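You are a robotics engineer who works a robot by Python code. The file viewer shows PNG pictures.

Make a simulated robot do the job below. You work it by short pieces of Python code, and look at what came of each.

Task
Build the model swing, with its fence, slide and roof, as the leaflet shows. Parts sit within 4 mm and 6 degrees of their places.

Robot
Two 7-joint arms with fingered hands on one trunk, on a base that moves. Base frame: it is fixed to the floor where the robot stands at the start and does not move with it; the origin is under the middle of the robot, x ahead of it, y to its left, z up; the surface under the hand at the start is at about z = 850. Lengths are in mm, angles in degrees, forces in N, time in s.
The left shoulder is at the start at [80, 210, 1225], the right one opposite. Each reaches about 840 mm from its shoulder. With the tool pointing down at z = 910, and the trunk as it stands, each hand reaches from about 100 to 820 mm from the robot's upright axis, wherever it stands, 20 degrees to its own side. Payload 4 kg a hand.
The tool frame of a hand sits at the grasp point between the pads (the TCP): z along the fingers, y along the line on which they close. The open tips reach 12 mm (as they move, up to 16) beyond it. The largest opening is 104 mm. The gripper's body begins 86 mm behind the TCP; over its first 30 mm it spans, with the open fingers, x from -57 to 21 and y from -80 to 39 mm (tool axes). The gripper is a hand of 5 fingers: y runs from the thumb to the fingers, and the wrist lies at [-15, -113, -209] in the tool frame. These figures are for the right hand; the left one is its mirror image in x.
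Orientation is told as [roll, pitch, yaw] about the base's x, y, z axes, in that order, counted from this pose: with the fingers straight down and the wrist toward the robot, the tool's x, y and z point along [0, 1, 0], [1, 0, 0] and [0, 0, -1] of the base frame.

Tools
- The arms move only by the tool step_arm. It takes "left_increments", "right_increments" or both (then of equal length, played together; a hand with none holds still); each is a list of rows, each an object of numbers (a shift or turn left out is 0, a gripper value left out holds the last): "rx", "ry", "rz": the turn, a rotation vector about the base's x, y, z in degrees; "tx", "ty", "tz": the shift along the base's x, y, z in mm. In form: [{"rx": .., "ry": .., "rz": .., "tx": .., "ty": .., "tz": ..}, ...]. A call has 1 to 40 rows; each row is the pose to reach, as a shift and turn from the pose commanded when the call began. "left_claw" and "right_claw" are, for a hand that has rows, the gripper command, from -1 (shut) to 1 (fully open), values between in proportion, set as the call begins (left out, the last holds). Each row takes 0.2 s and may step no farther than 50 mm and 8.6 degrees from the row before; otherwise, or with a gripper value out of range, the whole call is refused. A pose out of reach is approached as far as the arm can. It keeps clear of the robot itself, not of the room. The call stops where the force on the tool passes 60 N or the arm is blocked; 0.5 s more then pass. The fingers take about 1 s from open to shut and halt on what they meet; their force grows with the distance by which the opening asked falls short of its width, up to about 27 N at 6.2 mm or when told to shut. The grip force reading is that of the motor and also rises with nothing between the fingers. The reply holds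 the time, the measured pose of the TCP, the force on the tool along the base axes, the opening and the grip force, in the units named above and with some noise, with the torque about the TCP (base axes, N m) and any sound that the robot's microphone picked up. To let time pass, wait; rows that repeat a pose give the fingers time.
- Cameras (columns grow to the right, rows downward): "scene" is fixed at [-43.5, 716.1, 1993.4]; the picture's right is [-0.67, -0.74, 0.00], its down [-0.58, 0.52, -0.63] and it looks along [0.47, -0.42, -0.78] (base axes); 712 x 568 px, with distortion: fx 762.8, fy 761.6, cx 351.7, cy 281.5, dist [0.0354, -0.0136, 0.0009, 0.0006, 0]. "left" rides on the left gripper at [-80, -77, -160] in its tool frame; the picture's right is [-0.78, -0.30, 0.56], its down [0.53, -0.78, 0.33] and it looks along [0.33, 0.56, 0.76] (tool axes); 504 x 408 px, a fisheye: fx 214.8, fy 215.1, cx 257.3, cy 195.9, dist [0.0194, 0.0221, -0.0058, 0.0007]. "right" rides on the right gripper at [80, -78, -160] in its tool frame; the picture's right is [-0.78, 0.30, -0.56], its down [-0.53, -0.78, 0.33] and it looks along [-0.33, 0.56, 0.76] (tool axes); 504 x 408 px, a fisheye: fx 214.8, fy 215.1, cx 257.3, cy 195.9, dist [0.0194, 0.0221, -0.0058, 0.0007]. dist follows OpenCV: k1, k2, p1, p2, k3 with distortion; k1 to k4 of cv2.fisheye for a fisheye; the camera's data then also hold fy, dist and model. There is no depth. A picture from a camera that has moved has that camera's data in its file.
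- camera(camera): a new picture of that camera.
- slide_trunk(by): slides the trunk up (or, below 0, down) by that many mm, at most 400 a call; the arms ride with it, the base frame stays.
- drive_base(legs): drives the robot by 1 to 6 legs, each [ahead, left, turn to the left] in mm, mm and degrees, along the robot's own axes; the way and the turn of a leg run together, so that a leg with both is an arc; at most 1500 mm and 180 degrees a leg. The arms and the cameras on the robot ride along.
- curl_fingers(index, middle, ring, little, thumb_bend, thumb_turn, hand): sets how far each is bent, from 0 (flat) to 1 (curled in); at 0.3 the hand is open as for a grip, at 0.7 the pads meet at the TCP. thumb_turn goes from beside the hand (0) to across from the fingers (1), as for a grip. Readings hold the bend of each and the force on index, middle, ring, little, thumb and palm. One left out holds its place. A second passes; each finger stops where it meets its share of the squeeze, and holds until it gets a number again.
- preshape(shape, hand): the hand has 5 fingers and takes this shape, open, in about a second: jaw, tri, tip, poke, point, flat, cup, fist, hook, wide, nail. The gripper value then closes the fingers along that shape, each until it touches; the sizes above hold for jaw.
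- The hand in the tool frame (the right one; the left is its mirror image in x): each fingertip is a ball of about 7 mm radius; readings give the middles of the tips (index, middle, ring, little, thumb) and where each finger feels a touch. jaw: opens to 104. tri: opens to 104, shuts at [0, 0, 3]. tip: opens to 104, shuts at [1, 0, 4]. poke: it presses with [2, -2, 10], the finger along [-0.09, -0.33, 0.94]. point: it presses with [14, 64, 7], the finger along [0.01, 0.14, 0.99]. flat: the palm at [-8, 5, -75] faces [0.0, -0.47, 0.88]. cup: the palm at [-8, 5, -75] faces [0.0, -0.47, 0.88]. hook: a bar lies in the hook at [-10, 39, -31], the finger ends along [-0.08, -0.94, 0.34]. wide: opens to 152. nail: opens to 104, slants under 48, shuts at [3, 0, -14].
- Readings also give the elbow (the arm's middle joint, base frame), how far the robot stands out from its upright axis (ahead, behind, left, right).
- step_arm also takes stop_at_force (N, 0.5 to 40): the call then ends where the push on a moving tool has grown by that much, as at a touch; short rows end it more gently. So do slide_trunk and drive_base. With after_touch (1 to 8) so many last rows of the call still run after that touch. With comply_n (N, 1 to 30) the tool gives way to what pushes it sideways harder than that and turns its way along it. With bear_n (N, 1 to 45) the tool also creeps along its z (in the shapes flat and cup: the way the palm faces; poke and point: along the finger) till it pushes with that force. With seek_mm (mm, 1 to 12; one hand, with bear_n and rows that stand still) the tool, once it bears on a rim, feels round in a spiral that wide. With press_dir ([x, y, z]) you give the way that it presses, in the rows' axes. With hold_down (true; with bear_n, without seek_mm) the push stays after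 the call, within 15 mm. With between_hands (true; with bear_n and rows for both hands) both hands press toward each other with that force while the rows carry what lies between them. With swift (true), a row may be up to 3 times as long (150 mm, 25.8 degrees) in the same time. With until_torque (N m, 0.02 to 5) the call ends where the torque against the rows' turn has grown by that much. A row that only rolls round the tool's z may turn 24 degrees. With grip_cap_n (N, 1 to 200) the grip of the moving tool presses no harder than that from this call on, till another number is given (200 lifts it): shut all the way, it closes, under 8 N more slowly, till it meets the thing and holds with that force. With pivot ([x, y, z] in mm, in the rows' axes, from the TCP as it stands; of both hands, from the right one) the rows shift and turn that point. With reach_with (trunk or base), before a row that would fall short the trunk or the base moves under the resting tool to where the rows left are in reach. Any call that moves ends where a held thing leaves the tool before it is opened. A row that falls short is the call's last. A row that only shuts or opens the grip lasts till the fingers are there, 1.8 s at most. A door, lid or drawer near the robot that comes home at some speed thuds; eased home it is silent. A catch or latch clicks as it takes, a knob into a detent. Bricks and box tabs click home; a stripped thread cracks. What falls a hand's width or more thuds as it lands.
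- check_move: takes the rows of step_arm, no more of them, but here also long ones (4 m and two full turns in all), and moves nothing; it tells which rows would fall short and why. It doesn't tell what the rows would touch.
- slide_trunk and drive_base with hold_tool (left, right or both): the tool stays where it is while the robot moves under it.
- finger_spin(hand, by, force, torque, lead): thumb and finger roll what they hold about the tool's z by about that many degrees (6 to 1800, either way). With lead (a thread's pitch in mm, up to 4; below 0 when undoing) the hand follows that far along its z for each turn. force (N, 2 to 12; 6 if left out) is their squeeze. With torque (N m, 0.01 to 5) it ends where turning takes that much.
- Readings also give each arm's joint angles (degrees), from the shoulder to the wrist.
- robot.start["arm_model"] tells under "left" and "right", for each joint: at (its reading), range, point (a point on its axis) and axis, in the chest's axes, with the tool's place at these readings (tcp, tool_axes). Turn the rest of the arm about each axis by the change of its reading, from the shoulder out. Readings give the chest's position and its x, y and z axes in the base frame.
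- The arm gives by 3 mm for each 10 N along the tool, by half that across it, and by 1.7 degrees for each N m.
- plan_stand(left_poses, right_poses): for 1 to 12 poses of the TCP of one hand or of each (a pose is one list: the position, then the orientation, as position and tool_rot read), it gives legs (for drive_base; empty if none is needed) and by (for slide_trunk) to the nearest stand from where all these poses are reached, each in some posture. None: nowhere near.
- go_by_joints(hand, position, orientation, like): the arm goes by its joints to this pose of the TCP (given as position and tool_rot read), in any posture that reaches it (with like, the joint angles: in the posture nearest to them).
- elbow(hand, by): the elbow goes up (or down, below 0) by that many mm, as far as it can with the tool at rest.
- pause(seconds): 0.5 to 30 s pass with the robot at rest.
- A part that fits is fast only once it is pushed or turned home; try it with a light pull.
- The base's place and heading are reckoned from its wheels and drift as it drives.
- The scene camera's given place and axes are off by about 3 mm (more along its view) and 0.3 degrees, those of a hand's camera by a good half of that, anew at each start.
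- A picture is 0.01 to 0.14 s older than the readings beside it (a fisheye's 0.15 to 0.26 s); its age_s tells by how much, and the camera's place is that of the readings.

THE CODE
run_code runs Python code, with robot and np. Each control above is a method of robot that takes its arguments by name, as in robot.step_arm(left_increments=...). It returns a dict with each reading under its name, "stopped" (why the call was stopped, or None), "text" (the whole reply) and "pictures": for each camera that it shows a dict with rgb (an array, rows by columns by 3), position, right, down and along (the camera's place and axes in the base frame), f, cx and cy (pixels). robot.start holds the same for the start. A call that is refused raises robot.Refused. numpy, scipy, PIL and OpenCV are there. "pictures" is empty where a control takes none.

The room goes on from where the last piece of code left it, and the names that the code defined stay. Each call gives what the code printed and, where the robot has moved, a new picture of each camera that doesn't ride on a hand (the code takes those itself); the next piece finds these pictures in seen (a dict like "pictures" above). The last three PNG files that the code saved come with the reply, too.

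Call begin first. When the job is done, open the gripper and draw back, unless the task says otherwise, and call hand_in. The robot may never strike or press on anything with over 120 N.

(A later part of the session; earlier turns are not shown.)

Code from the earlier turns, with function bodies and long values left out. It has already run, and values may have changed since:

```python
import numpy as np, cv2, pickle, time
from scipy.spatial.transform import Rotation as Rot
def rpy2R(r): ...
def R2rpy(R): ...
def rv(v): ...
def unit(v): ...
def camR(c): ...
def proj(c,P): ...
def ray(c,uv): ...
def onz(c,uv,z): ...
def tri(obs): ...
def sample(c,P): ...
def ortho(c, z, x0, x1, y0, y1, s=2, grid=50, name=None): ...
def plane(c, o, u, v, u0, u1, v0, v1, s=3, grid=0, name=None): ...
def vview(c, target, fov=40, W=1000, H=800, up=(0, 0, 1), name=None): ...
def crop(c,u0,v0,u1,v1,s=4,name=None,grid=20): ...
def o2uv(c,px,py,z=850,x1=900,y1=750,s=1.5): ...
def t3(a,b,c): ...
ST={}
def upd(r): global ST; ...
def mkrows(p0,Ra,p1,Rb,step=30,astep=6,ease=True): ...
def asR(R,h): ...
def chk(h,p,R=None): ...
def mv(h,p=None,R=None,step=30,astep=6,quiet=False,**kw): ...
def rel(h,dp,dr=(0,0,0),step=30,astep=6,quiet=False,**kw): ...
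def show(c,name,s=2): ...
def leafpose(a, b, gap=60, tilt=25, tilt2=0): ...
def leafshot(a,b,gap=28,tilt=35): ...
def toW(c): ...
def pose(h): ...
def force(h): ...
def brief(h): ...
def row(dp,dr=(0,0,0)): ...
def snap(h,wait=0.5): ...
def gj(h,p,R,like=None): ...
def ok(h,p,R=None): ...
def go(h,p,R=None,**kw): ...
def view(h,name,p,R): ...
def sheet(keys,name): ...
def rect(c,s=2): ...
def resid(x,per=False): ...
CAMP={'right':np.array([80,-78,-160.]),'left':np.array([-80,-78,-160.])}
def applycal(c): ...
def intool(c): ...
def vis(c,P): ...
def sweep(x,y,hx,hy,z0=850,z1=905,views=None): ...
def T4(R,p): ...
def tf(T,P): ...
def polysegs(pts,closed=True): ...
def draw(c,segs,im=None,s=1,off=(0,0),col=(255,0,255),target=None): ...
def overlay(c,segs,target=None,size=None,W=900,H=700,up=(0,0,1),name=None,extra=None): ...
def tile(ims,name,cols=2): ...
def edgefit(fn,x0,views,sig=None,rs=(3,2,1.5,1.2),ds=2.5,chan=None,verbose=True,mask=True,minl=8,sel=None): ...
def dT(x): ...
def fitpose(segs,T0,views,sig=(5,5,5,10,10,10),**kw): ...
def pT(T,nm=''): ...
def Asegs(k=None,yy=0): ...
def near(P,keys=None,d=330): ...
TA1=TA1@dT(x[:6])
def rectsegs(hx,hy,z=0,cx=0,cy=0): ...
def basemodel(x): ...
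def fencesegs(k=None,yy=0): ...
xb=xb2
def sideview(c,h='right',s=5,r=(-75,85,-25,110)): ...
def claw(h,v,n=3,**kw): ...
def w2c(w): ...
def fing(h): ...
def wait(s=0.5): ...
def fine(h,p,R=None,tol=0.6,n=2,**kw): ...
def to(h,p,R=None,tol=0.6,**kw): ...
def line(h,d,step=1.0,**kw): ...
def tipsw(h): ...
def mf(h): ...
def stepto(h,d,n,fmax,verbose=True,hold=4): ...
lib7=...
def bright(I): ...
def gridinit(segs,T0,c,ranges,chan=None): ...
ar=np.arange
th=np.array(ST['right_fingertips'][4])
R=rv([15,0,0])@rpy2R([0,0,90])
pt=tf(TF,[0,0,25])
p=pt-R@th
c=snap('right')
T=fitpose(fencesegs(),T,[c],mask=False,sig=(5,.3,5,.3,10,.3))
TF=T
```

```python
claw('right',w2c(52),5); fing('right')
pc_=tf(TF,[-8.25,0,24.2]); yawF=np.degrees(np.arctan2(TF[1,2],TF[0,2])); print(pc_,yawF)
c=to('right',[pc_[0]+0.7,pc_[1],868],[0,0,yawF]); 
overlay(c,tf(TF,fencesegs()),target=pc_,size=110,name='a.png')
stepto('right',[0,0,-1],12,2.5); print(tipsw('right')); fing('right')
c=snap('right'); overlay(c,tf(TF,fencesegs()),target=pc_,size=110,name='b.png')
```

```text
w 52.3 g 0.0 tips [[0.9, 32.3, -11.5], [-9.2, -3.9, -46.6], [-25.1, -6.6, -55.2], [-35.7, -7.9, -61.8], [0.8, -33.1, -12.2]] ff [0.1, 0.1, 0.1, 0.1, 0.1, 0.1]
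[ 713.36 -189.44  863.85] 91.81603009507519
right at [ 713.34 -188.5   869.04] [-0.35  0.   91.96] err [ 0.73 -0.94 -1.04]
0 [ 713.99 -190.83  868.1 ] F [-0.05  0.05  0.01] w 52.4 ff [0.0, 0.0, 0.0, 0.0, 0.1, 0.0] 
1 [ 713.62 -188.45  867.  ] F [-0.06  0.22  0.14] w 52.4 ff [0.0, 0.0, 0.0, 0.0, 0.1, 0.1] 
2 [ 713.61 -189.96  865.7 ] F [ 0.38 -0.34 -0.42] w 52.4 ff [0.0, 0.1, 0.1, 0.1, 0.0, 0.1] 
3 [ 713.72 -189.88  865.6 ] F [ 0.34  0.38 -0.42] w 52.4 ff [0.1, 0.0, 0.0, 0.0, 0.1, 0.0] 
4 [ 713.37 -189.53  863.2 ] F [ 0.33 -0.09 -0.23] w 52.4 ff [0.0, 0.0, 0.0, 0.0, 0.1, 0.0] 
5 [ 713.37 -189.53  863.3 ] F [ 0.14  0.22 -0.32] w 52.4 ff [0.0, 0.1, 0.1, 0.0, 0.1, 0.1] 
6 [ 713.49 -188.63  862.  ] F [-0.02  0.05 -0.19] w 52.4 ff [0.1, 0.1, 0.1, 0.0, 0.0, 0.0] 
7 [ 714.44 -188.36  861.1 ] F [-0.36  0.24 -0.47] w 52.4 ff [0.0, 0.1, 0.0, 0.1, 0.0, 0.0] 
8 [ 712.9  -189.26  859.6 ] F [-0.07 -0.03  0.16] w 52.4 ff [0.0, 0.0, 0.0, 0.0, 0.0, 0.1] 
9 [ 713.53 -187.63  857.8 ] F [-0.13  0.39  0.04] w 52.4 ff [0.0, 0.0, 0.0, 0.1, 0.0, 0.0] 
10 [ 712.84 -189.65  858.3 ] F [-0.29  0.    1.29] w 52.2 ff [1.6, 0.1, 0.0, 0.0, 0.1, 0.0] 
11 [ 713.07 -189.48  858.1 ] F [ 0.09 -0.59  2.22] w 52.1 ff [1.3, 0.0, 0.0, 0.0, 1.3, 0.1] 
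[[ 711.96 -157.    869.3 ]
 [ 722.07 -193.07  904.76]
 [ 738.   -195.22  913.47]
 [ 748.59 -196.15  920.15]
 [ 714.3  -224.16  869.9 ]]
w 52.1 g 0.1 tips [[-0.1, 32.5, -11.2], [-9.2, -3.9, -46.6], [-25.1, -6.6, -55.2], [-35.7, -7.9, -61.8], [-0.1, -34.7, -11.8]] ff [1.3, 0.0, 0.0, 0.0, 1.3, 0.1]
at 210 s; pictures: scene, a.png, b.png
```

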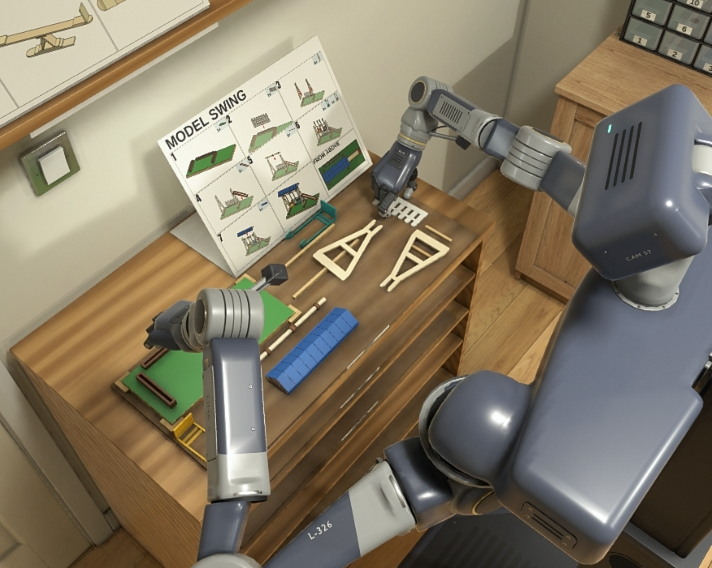

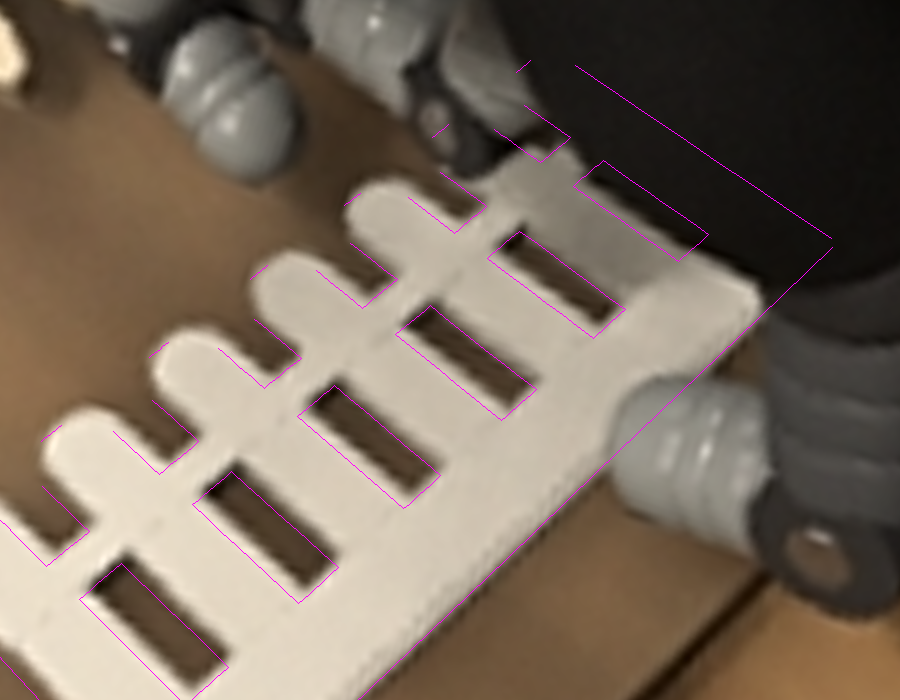

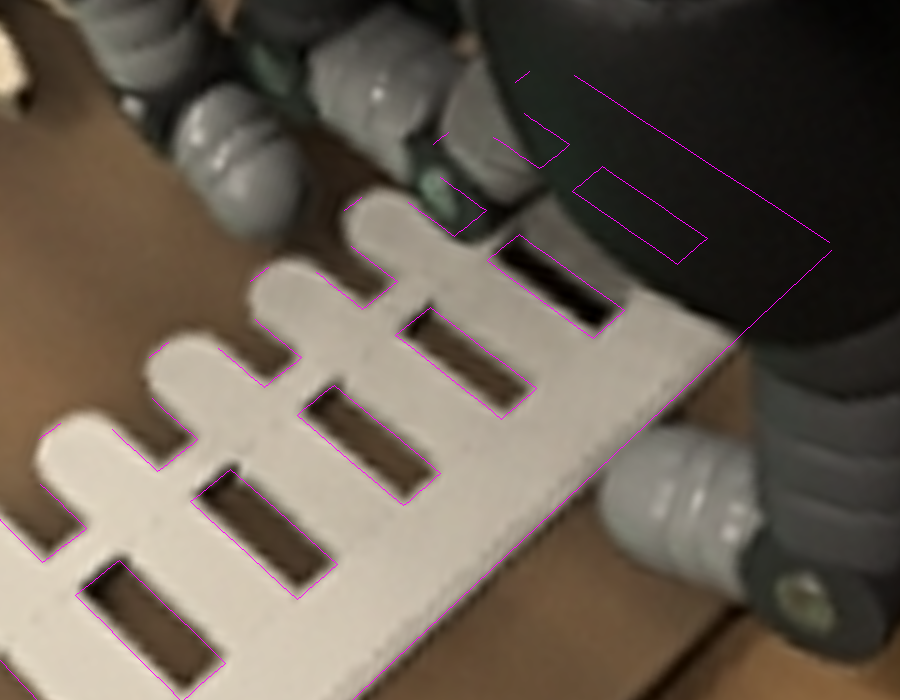

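```python
r=upd(robot.step_arm(right_increments=[row([0,0,-z]) for z in (1,2,2.5,3,3,3,3,3)],right_claw=-1,grip_cap_n=5)); brief('right'); fing('right'); print(mf('right')); print(tipsw('right'))
c=snap('right'); overlay(c,tf(TF,fencesegs()),target=pc_,size=150,name='a.png')
```

```text
right t 211.5 p [ 713.7 -188.3  853.9] rot [-0.4  0.  91.8] F [ 0.  -0.6  3.7] w 41.0 g 5.2 stop None
w 41.0 g 5.2 tips [[1.0, 26.9, -14.8], [-9.1, -3.5, -55.5], [-24.6, -7.1, -62.1], [-35.7, -7.4, -67.5], [0.9, -29.4, -15.2]] ff [7.4, 0.0, 0.0, 0.1, 5.4, 0.0]
[ 0.51 -0.21  2.46]
[[ 711.8  -161.41  868.69]
 [ 722.56 -191.49  909.46]
 [ 738.12 -194.6   916.17]
 [ 749.19 -194.56  921.65]
 [ 713.66 -217.68  869.09]]
at 212 s; pictures: scene, a.png
```

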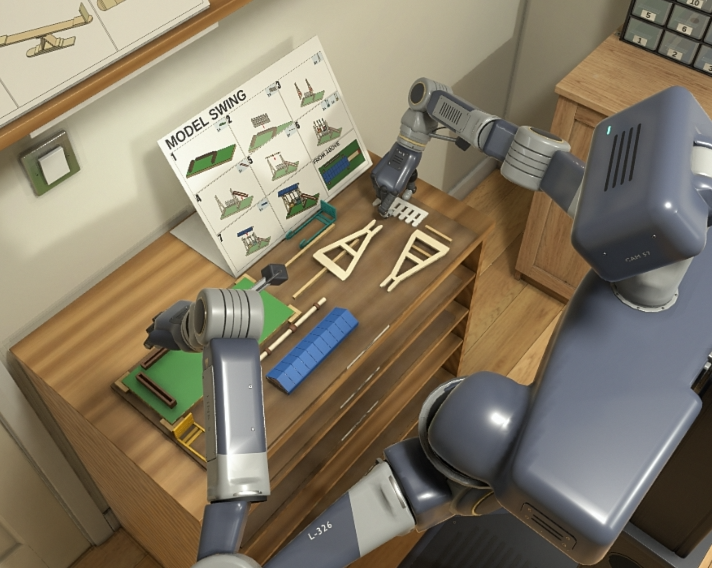

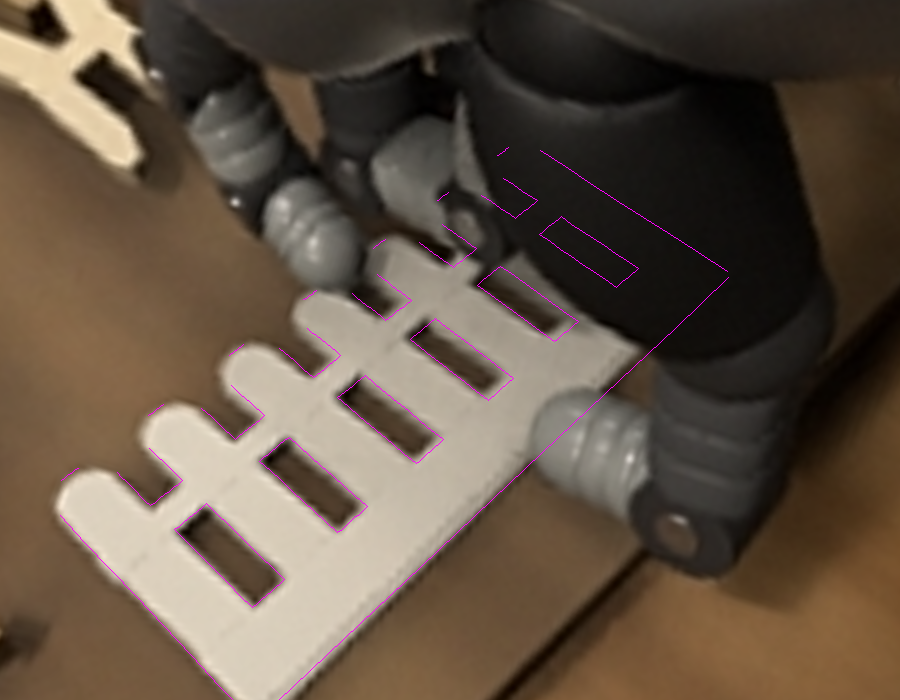

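```python
line('right',[0,0,12],1.0); fing('right')
c=snap('right'); overlay(c,tf(TF,fencesegs()),target=pc_,size=170,name='a.png')
```

```text
right t 214.8 p [ 713.5 -189.3  865.2] rot [-0.4 -0.  91.9] F [-0.4  0.8 -0.5] w 40.9 g 5.0 stop None
w 40.9 g 5.0 tips [[1.7, 26.6, -12.6], [-9.3, -3.1, -57.4], [-24.8, -6.2, -63.7], [-36.8, -6.2, -68.3], [0.9, -29.4, -15.2]] ff [7.4, 0.0, 0.0, 0.0, 4.6, 0.0]
at 215 s; pictures: scene, a.png
```

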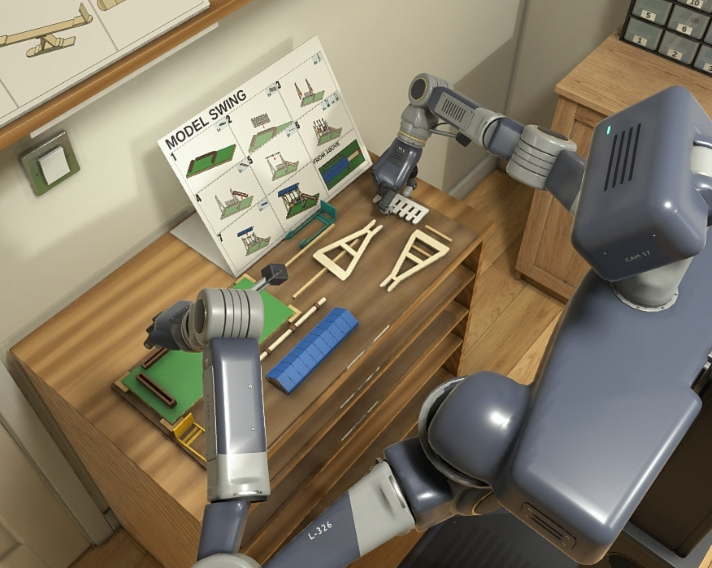

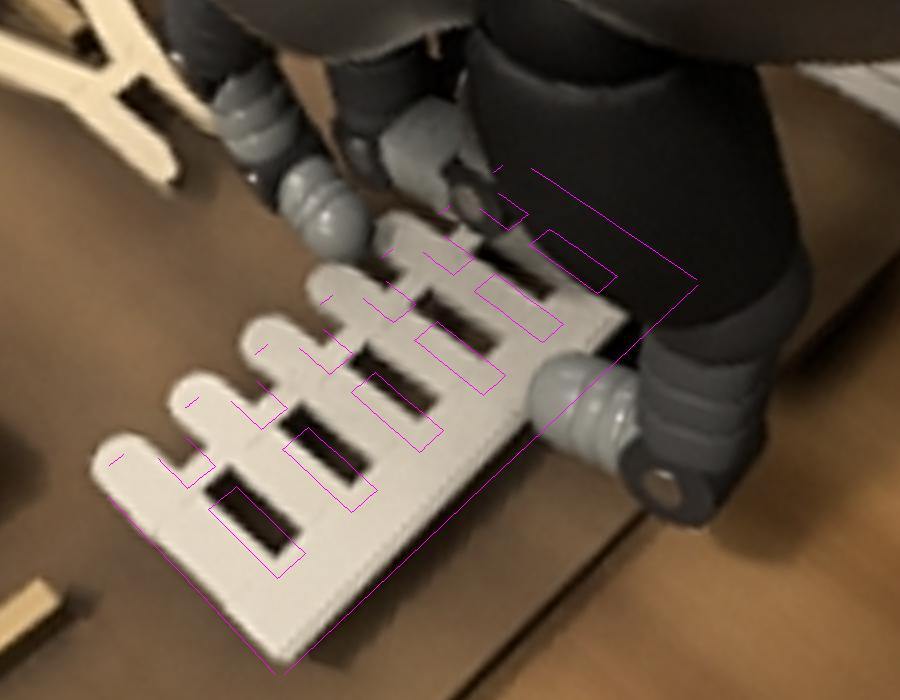

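```python
line('right',[0,0,50],4); fing('right')
c=snap('right'); ct=intool(c)
Tg=T4(rpy2R([0,0,yawF]),[713.6,-189.2,854.3])
TFr=np.linalg.inv(Tg)@TF; pT(TFr)
T=gridinit(fencesegs(),TFr,ct,[ar(-2,2.1,1),ar(-2,2.1,1),ar(-2,2.1,1),[0],ar(-2,2.1,1),ar(-8,8.1,2)])
TFr=fitpose(fencesegs(),T,[ct],mask=False,sig=(3,3,3,5,5,10)); pT(TFr)
overlay(ct,tf(TFr,fencesegs()),size=170,up=(0,0,-1),name='a.png')
def axes(z=None,y=None,x=None):
    if z is None: z=np.cross(x,y)
    z=unit(z)
    if y is not None: y=unit(np.array(y,float)-z*(z@np.array(y,float))); x=np.cross(y,z)
    else: x=unit(np.array(x,float)-z*(z@np.array(x,float))); y=np.cross(z,x)
    return np.array([x,y,z]).T
for pitch in (0,-30,-50):
    RR=rv([0,pitch,0])@axes(z=[0,1,-1],y=[0,1,1]); RL=rv([0,pitch,0])@axes(z=[0,-1,-1],y=[0,1,-1])
    print(pitch,RR[:,0],RL[:,0]); print(chk('right',[680,90,980],RR).split('\n')[0]); print(chk('left',[660,100,1000],RL).split('\n')[0])
```

```text
right t 218.4 p [ 714.5 -189.4  916. ] rot [-0.4  0.1 92. ] F [ 0.2 -0.3  0.5] w 40.9 g 4.8 stop None
w 40.9 g 4.8 tips [[1.7, 26.6, -12.6], [-9.3, -3.1, -57.4], [-24.8, -6.2, -63.7], [-36.8, -6.2, -68.3], [0.9, -29.4, -15.2]] ff [7.8, 0.1, 0.0, 0.1, 4.6, 0.0]
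 o [  8.49 -24.43  -9.34] X [1.0, -0.0, -0.001] Y [-0.001, -0.009, -1.0] Z [-0.0, 1.0, -0.009]
grid 107.6 [ 0. -2.  1.  0.  1. -2.]
fit [-0.91  0.69 -0.7  -0.27  1.18  0.7 ] n [141] med px [0.18]
 o [  7.59 -24.1   -8.06] X [0.999, -0.038, 0.022] Y [0.021, -0.014, -1.0] Z [0.038, 0.999, -0.013]
0 [-1.  0.  0.] [-1.  0.  0.]
every row is in reach
every row is in reach
-30 [-0.87  0.   -0.5 ] [-0.87  0.   -0.5 ]
every row is in reach
every row is in reach
-50 [-0.64  0.   -0.77] [-0.64  0.   -0.77]
every row is in reach
every row is in reach
at 219 s; pictures: scene, a.png
```

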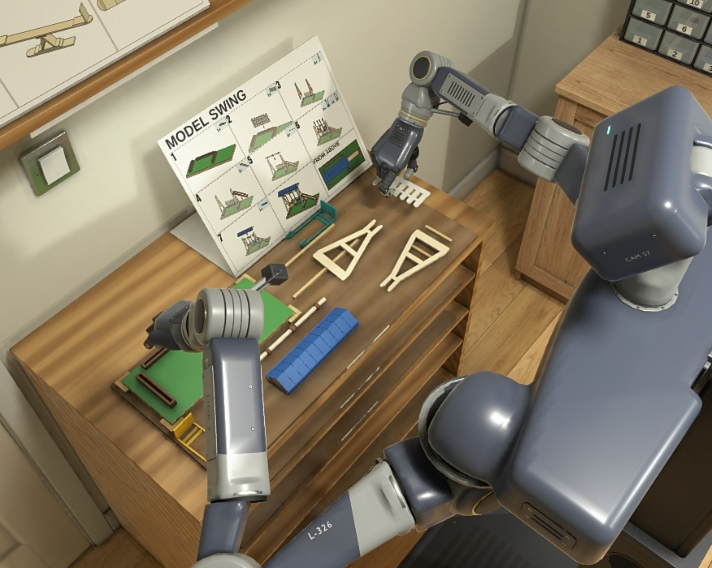

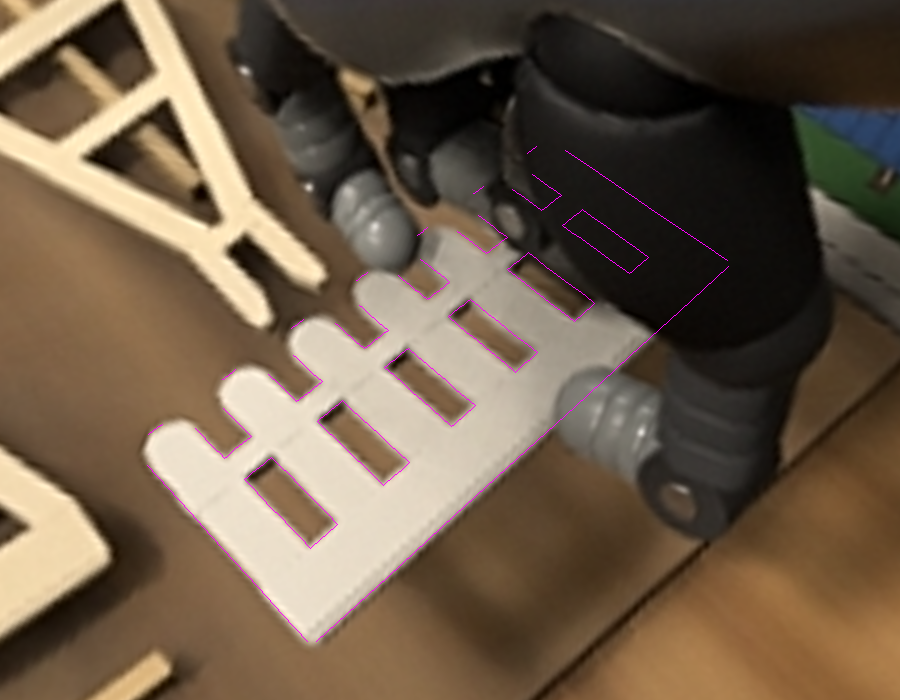

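```python
RR=axes(z=[0,1,-1],y=[0,1,1])
line('right',[0,0,60],6)
go('right',[660,90,990],RR,step=20,astep=4); fing('right')
upd(robot.preshape(shape='tri',hand='left')); claw('left',w2c(24),4); fing('left')
cr=snap('right'); ct=intool(cr)
TFr=fitpose(fencesegs(),TFr,[ct],mask=False,sig=(3,3,3,5,5,10)); pT(TFr)
TFw=T4(cr['TR'],cr['TP'])@TFr; pT(TFw)
def Lgrip(TFw,back=0):
    R=axes(z=-TFw[:3,2],x=TFw[:3,0]); p=tf(TFw,[24.75,-1.8,33.5])-R@np.array([0,-0.3,3.8+back]); return p,R
p,R=Lgrip(TFw,90); print(p,R2rpy(R))
go('left',p+[0,60,20],R)
p,R=Lgrip(TFw,50)
cl=to('left',p,R); cr=snap('right')
tile([overlay(cl,tf(TFw,fencesegs()),size=200,W=800,H=700),overlay(cr,tf(TFw,fencesegs()),size=200,W=800,H=700)],'a.png')
```

```text
right t 221.4 p [ 713.  -188.5  976.3] rot [-0.4 -0.  91.9] F [-0.2 -0.3  0.1] w 40.9 g 5.2 stop None
right t 225.7 p [660.   87.7 989.1] rot [  0.3 -44.9  89.6] F [-0.9  0.2  0.5] w 40.4 g 4.9 stop None
w 40.4 g 4.9 tips [[1.7, 26.6, -12.6], [-9.3, -3.1, -57.4], [-24.8, -6.2, -63.7], [-36.8, -6.2, -68.3], [0.9, -29.4, -15.2]] ff [8.8, 0.1, 0.0, 0.0, 4.5, 0.1]
w 21.5 g 0.0 tips [[-8.2, 19.4, 4.0], [9.4, 18.7, 4.2], [25.9, -7.0, -55.8], [37.1, -7.7, -60.8], [1.0, -19.5, 3.1]] ff [0.0, 0.0, 0.1, 0.1, 0.0, 0.1]
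fit [-0.32 -0.07  0.47  0.59  0.49 -1.21] n [123] med px [0.17]
 o [  7.29 -23.62  -8.  ] X [0.998, -0.046, 0.043] Y [0.043, -0.004, -0.999] Z [0.046, 0.999, -0.002]
 o [652.7   65.84 979.07] X [-0.998, 0.001, -0.059] Y [-0.042, -0.706, 0.707] Z [-0.041, 0.708, 0.705]
[ 622.88  157.5  1065.85] [-4.76 44.99 86.58]
left t 233.5 p [ 622.3  217.4 1087.2] rot [-4.8 45.2 86.4] F [ 0.4  0.4 -0.1] w 22.4 g 0.1 stop None
left at [ 623.92  130.14 1038.09] [-5.49 44.96 85.79] err [ 0.59 -0.97 -0.43]
at 238 s; pictures: scene, a.png
```

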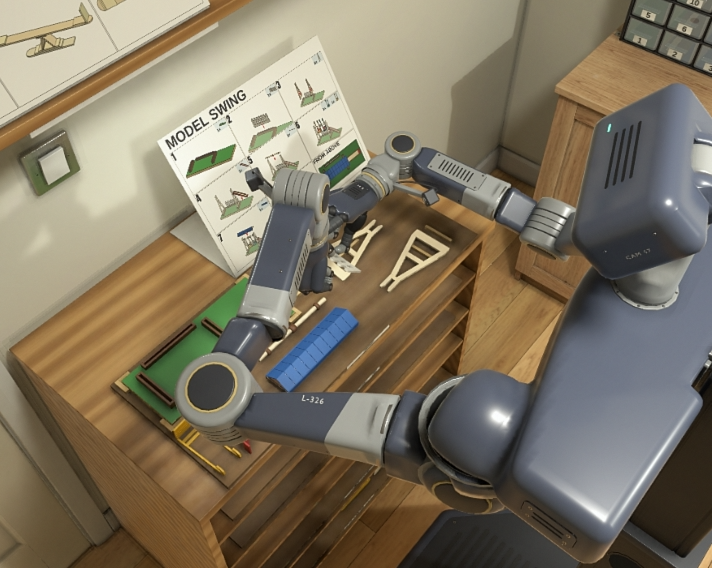

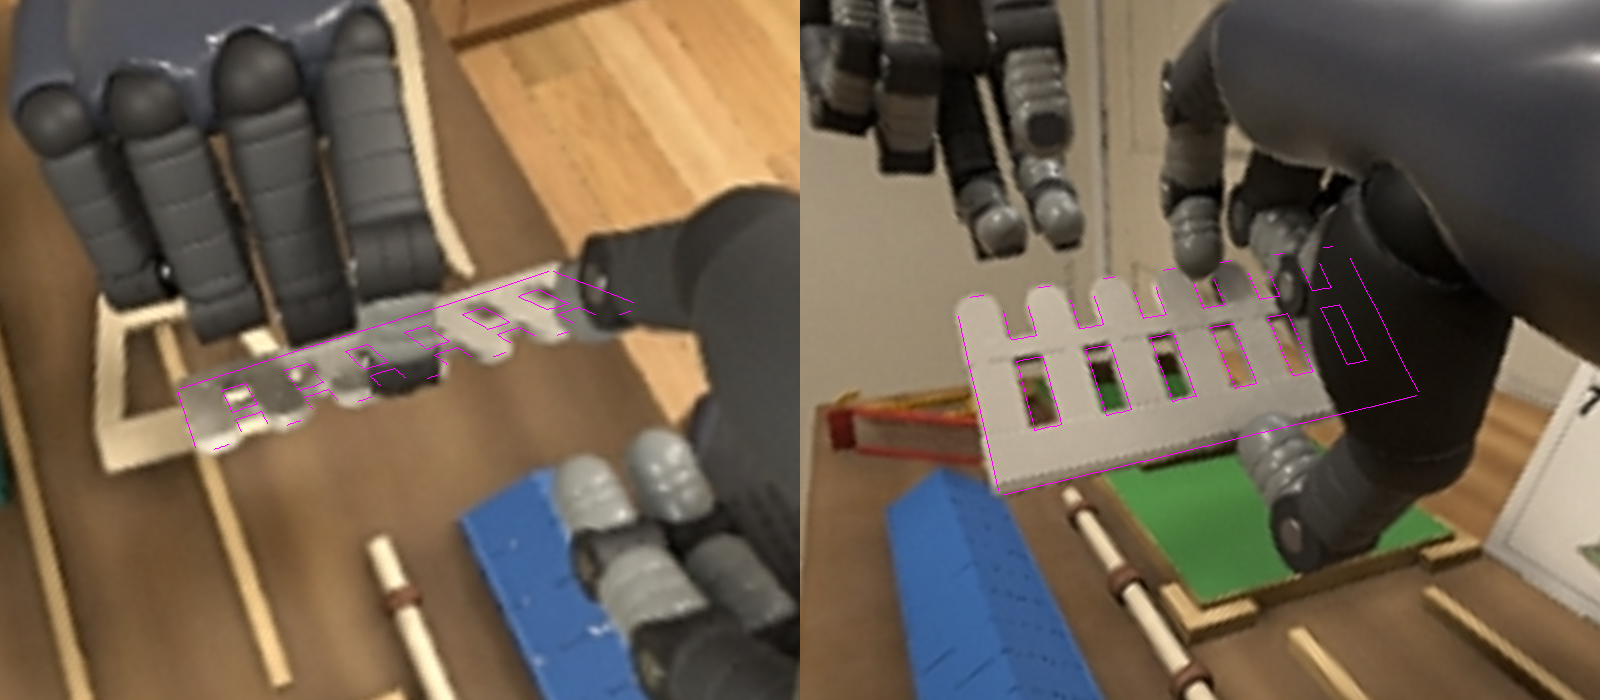

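```python
TFw=fitpose(fencesegs(),TFw,[cr,cl],mask=False,sig=(2,2,2,3,3,3),rs=(2,1.5,1.2)); pT(TFw)
p,R=Lgrip(TFw,0)
print(chk('left',p,R))
mv('left',p,R,step=4,stop_at_force=3)
cl=fine('left',p,R); cr=snap('right'); fing('right'); fing('left')
print(tf(np.linalg.inv(TFw),tipsw('left')))
tile([overlay(cl,tf(TFw,fencesegs()),size=160,W=800,H=700),overlay(cr,tf(TFw,fencesegs()),size=160,W=800,H=700)],'a.png')
```

```text
fit [ 1.11  0.93 -0.3   0.68  0.02  1.83] n [130, 126] med px [0.28, 0.28]
 o [651.56  64.97 979.44] X [-0.999, -0.022, -0.036] Y [-0.011, -0.697, 0.717] Z [-0.041, 0.717, 0.696]
every row is in reach
left fingertips at the last pose, as now bent (base frame): [[613.0, 190.0, 986.0], [597.0, 187.0, 986.0], [575.0, 208.0, 1045.0], [562.0, 210.0, 1050.0], [609.0, 162.0, 1015.0]]
left t 241.7 p [ 625.    90.8 1003.2] rot [-2.7 45.5 89.3] F [-0.5  0.8 -0.3] w 22.4 g 0.1 stop None
left at [ 624.45   93.06 1003.26] [-3.06 45.72 88.99] err [ 0.88 -0.44 -0.24]
w 40.4 g 4.7 tips [[1.7, 26.6, -12.6], [-9.3, -3.1, -57.4], [-24.8, -6.2, -63.7], [-36.8, -6.2, -68.3], [0.9, -29.4, -15.2]] ff [8.8, 0.1, 0.1, 0.0, 4.6, 0.1]
w 22.4 g 0.0 tips [[-8.2, 19.4, 4.0], [9.4, 18.7, 4.2], [25.9, -7.0, -55.8], [37.1, -7.7, -60.8], [0.4, -19.2, 3.1]] ff [0.1, 0.0, 0.0, 0.0, 0.0, 0.0]
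[[ 16.94 -21.57  34.28]
 [ 34.54 -20.9   34.06]
 [ 51.12   4.86  94.01]
 [ 62.33   5.55  99.  ]
 [ 25.6   17.01  35.11]]
at 245 s; pictures: scene, a.png
```

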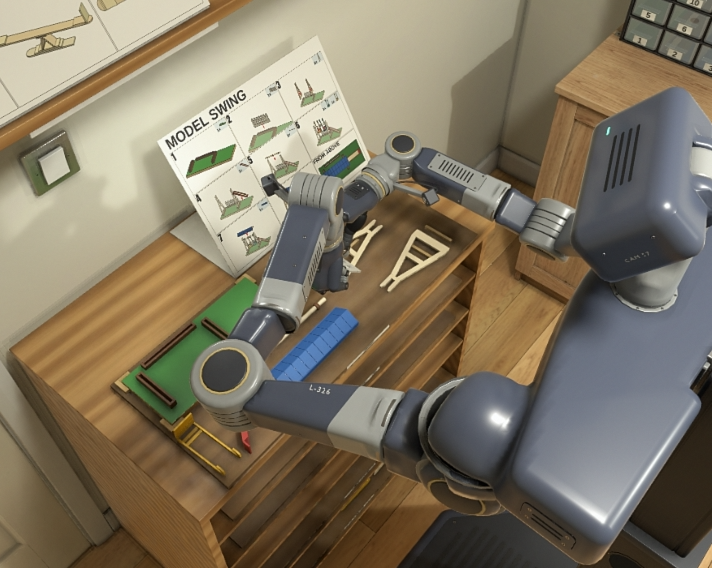

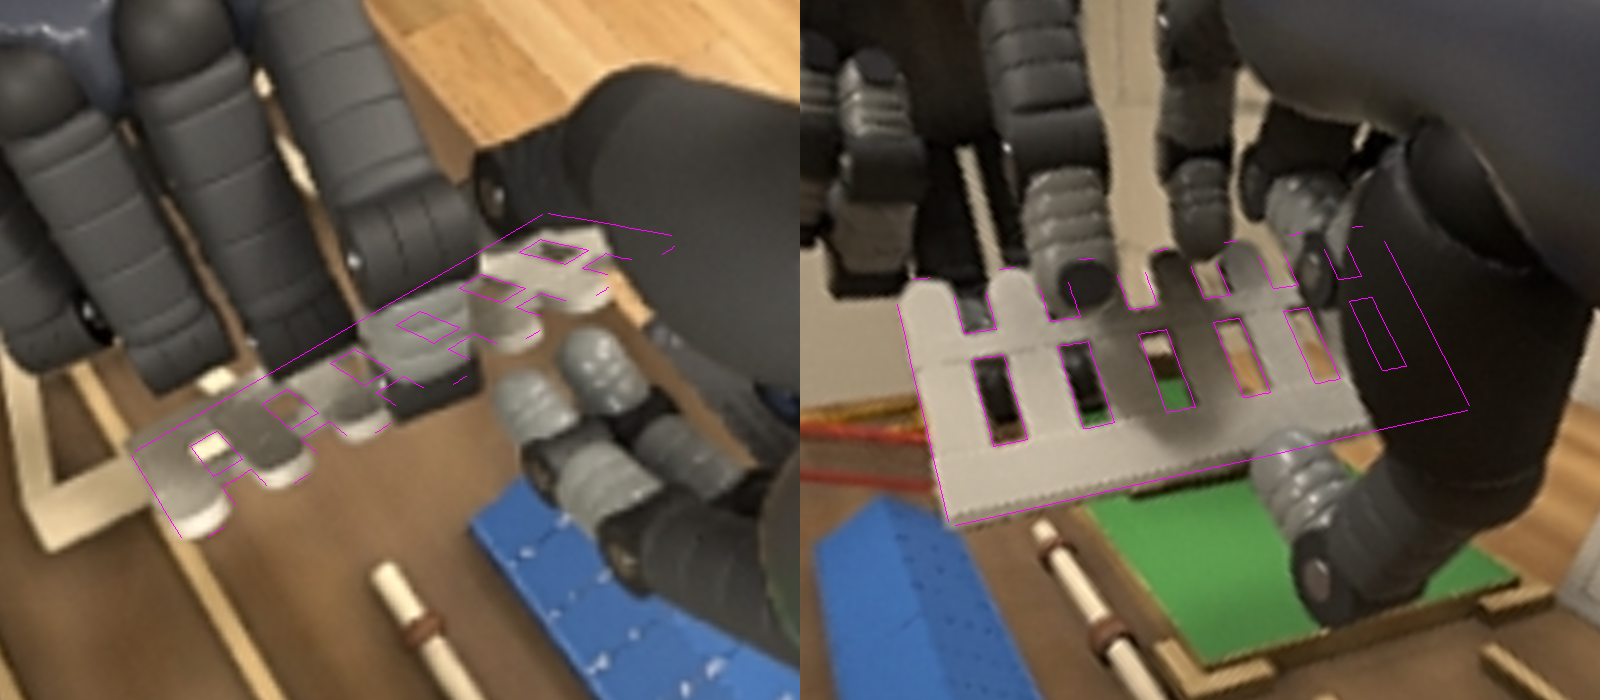

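```python
claw('left',-1,6,grip_cap_n=7); brief('left'); brief('right'); fing('left'); fing('right')
cl=snap('left'); cr=snap('right')
tile([overlay(cl,tf(TFw,fencesegs()),size=160,W=800,H=700),overlay(cr,tf(TFw,fencesegs()),size=160,W=800,H=700)],'a.png')
```

```text
left t 246.8 p [ 624.9   93.1 1003.5] rot [-3.1 45.7 88.9] F [ 1.1 -0.4 -0.5] w 0.5 g 7.2 stop None
right t 246.8 p [659.1  88.2 990.7] rot [  0.3 -45.   89.7] F [-0.7  0.6 -0.6] w 40.6 g 4.3 stop None
w 0.5 g 7.2 tips [[-9.5, 7.2, 4.0], [8.7, 8.0, 4.3], [24.8, -6.8, -63.5], [36.7, -8.0, -68.7], [-0.1, -6.5, 4.0]] ff [2.9, 3.7, 0.0, 0.1, 7.4, 0.0]
w 40.6 g 4.3 tips [[1.7, 26.6, -12.6], [-9.3, -3.1, -57.4], [-24.8, -6.2, -63.7], [-36.8, -6.2, -68.3], [0.9, -29.4, -15.2]] ff [9.6, 0.0, 0.0, 0.0, 4.2, 0.0]
at 248 s; pictures: scene, a.png
```

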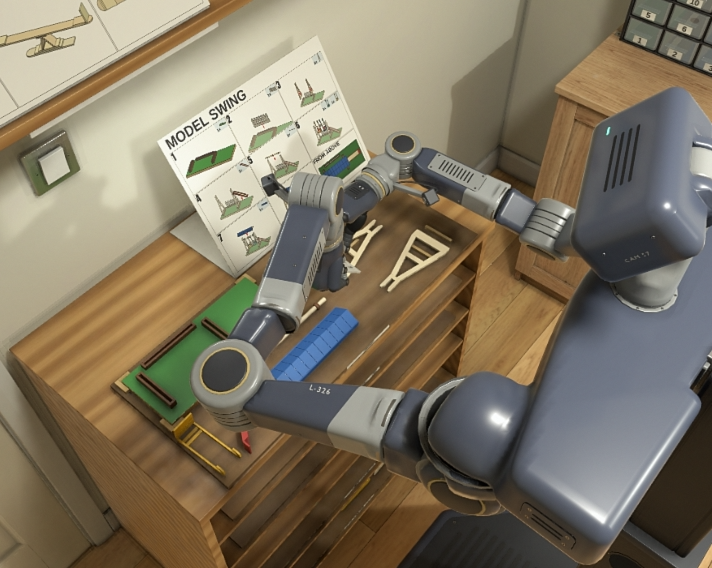

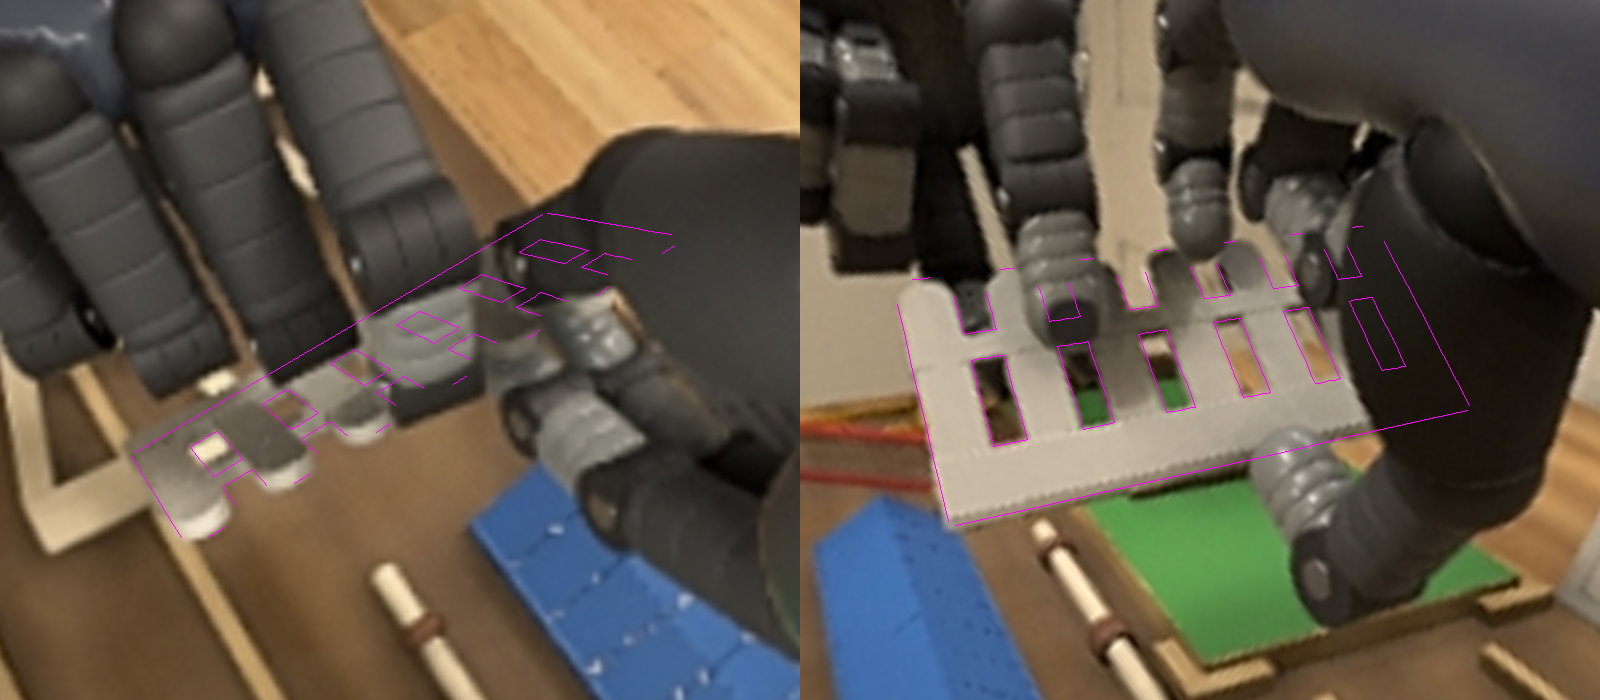

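```python
claw('right',w2c(64),5); fing('right'); fing('left')
p,R=pose('right'); mv('right',p-R[:,2]*50,step=6); fing('left')
claw('left',-1,3,grip_cap_n=10); fing('left')
cl=snap('left'); cr=snap('right')
TFw=fitpose(fencesegs(),TFw,[cr,cl],mask=False,sig=(2,2,2,5,5,5),rs=(3,2,1.5,1.2)); pT(TFw)
TFl=np.linalg.inv(T4(cl['TR'],cl['TP']))@TFw; pT(TFl)
tile([overlay(cl,tf(TFw,fencesegs()),size=160,W=800,H=700),overlay(cr,tf(TFw,fencesegs()),size=160,W=800,H=700)],'a.png')
```

```text
w 64.1 g 0.0 tips [[0.3, 38.2, -2.1], [-9.4, -3.8, -46.9], [-25.5, -7.7, -54.6], [-36.9, -8.1, -62.8], [0.1, -39.8, -3.6]] ff [0.1, 0.0, 0.0, 0.0, 0.0, 0.0]
w 0.3 g 7.1 tips [[-9.5, 7.2, 4.0], [8.7, 8.0, 4.3], [24.3, -4.4, -65.2], [36.6, -5.8, -69.7], [-0.1, -6.5, 4.0]] ff [4.1, 3.2, 0.0, 0.0, 7.3, 0.0]
right t 252.7 p [ 660.1   53.3 1025.2] rot [  0.3 -45.   89.7] F [ 0.5  0.  -0.1] w 64.1 g 0.1 stop None
w 0.3 g 7.0 tips [[-9.5, 7.2, 4.0], [8.7, 8.0, 4.3], [24.3, -4.4, -65.2], [36.6, -5.8, -69.7], [-0.1, -6.5, 4.0]] ff [4.1, 3.2, 0.0, 0.1, 7.4, 0.0]
w 0.4 g 10.7 tips [[-9.5, 7.2, 4.0], [9.4, 7.4, 3.7], [24.3, -4.4, -65.2], [36.6, -5.8, -69.7], [-0.9, -5.8, 3.2]] ff [5.9, 4.2, 0.0, 0.0, 10.0, 0.0]
fit [-0.18  1.23  1.19  5.25 -0.65  0.24] n [185, 116] med px [0.23, 0.26]
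 o [651.67  64.97 981.16] X [-1.0, -0.016, -0.025] Y [-0.01, -0.629, 0.778] Z [-0.028, 0.778, 0.628]
 o [-25.77  -3.42  36.58] X [1.0, -0.005, -0.011] Y [-0.006, -0.996, -0.093] Z [-0.011, 0.093, -0.996]
at 254 s; pictures: scene, a.png
```

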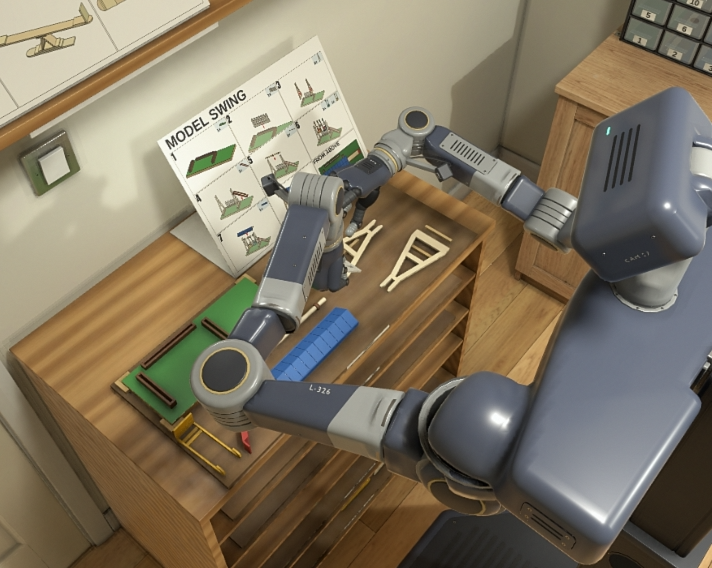

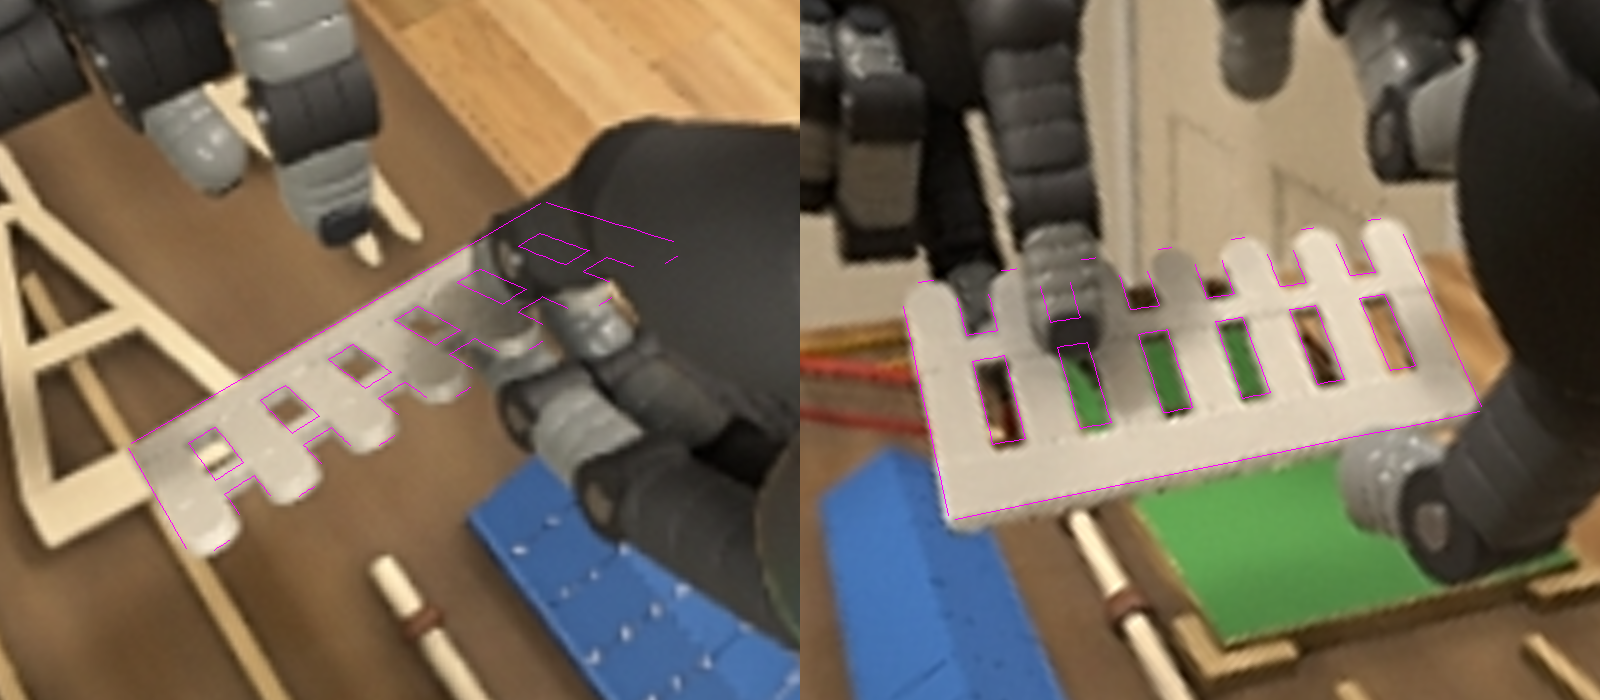

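```python
lib8=r'''
inv=np.linalg.inv
def TT(c): return T4(c['TR'],c['TP'])
def movecam(c,M):
    d=dict(c); d['position']=tf(M,c['position'])
    for k in('right','down','along'): d[k]=M[:3,:3]@c[k]
    if 'TP' in c: d['TP']=tf(M,c['TP']); d['TR']=M[:3,:3]@c['TR']
    return d
def register(c,segs,sig=(1,1,1,.15,.15,.15),**kw):
    p=c['position']; segs=np.array(segs)
    def M(x): return T4(np.eye(3),p)@dT(x)@T4(np.eye(3),-p)
    kw.setdefault('rs',(2,1.5,1.2)); kw.setdefault('mask',False); kw.setdefault('minl',6)
    x=edgefit(lambda x: tf(M(x),segs),np.zeros(6),[c],sig=sig,**kw)
    return movecam(c,inv(M(x)))
def errT(Tnow,Twant):
    return Twant[:3,3]-Tnow[:3,3], Rot.from_matrix(Twant[:3,:3]@Tnow[:3,:3].T).as_rotvec(degrees=True)
def correct(h,Tnow,Twant,c,step=2,astep=1,**kw):
    """move hand so held part goes from Tnow to Twant; c: registered picture of that hand"""
    M=Twant@inv(Tnow); dp=tf(M,c['TP'])-c['TP']; dr=Rot.from_matrix(M[:3,:3]).as_rotvec(degrees=True)
    print('correct',dp,dr); return rel(h,dp,dr,step=step,astep=astep,quiet=True,**kw)
'''
open('lib8.py','w').write(lib8); exec(lib8)
TB=T4(rv([0,0,xb[2]]),[xb[0],xb[1],0]); ZP=872.3
tF=3.6
TFgoal=TB@T4(axes(z=[0,0,1],x=[0,1,0]),[xb[9]-tF/2,xb[13],ZP]); pT(TFgoal)
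p,R=pose('right'); go('right',[640,-40,1030],[30,0,30])
Tt=T4(np.eye(3),[0,0,35])@TFgoal@inv(TFl); print(Tt[:3,3],R2rpy(Tt[:3,:3]))
go('left',[700,300,1010],Tt[:3,:3],step=20,astep=5); fing('left')
cl=to('left',Tt[:3,3],Tt[:3,:3],step=15)
for p,R in [([800,170,950],[40,0,0]),([790,180,940],[45,0,-10]),([820,200,930],[55,0,-10])]:
    R=rpy2R(R); print(np.array(p)+R@CAMP['right'],chk('right',p,R).split('\n')[0])
overlay(cl,np.concatenate([tf(TT(cl)@TFl,fencesegs()),basemodel(xb)]),target=[797,351,895],size=200,name='a.png')
```

```text
o [795.91 351.11 872.3 ] X [-0.011, 1.0, 0.0] Y [-1.0, -0.011, 0.0] Z [0.0, 0.0, 1.0]
right t 257.4 p [ 639.3  -40.8 1031. ] rot [30.3 -0.2 30.1] F [ 0.3 -0.6 -0.1] w 64.1 g 0.0 stop None
[795.8  377.28 943.76] [-0.63 -5.33  0.31]
left t 262.1 p [ 698.8  299.2 1010.8] rot [-0.6 -5.2  0.6] F [ 0.1  0.3 -1.4] w 0.0 g 9.5 stop None
w 0.0 g 9.5 tips [[-9.5, 7.2, 4.0], [9.1, 8.2, 3.7], [24.3, -4.4, -65.2], [36.6, -5.8, -69.7], [0.4, -7.2, 2.6]] ff [5.7, 4.4, 0.0, 0.1, 10.4, 0.1]
left at [795.8  377.6  944.38] [-0.64 -5.7   0.2 ] err [ 0.01 -0.33 -0.63]
[ 722.    128.44 1123.99] every row is in reach
[ 703.36  137.84 1109.71] every row is in reach
[ 728.39  129.66 1087.3 ] every row is in reach
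at 267 s; pictures: scene, a.png
```

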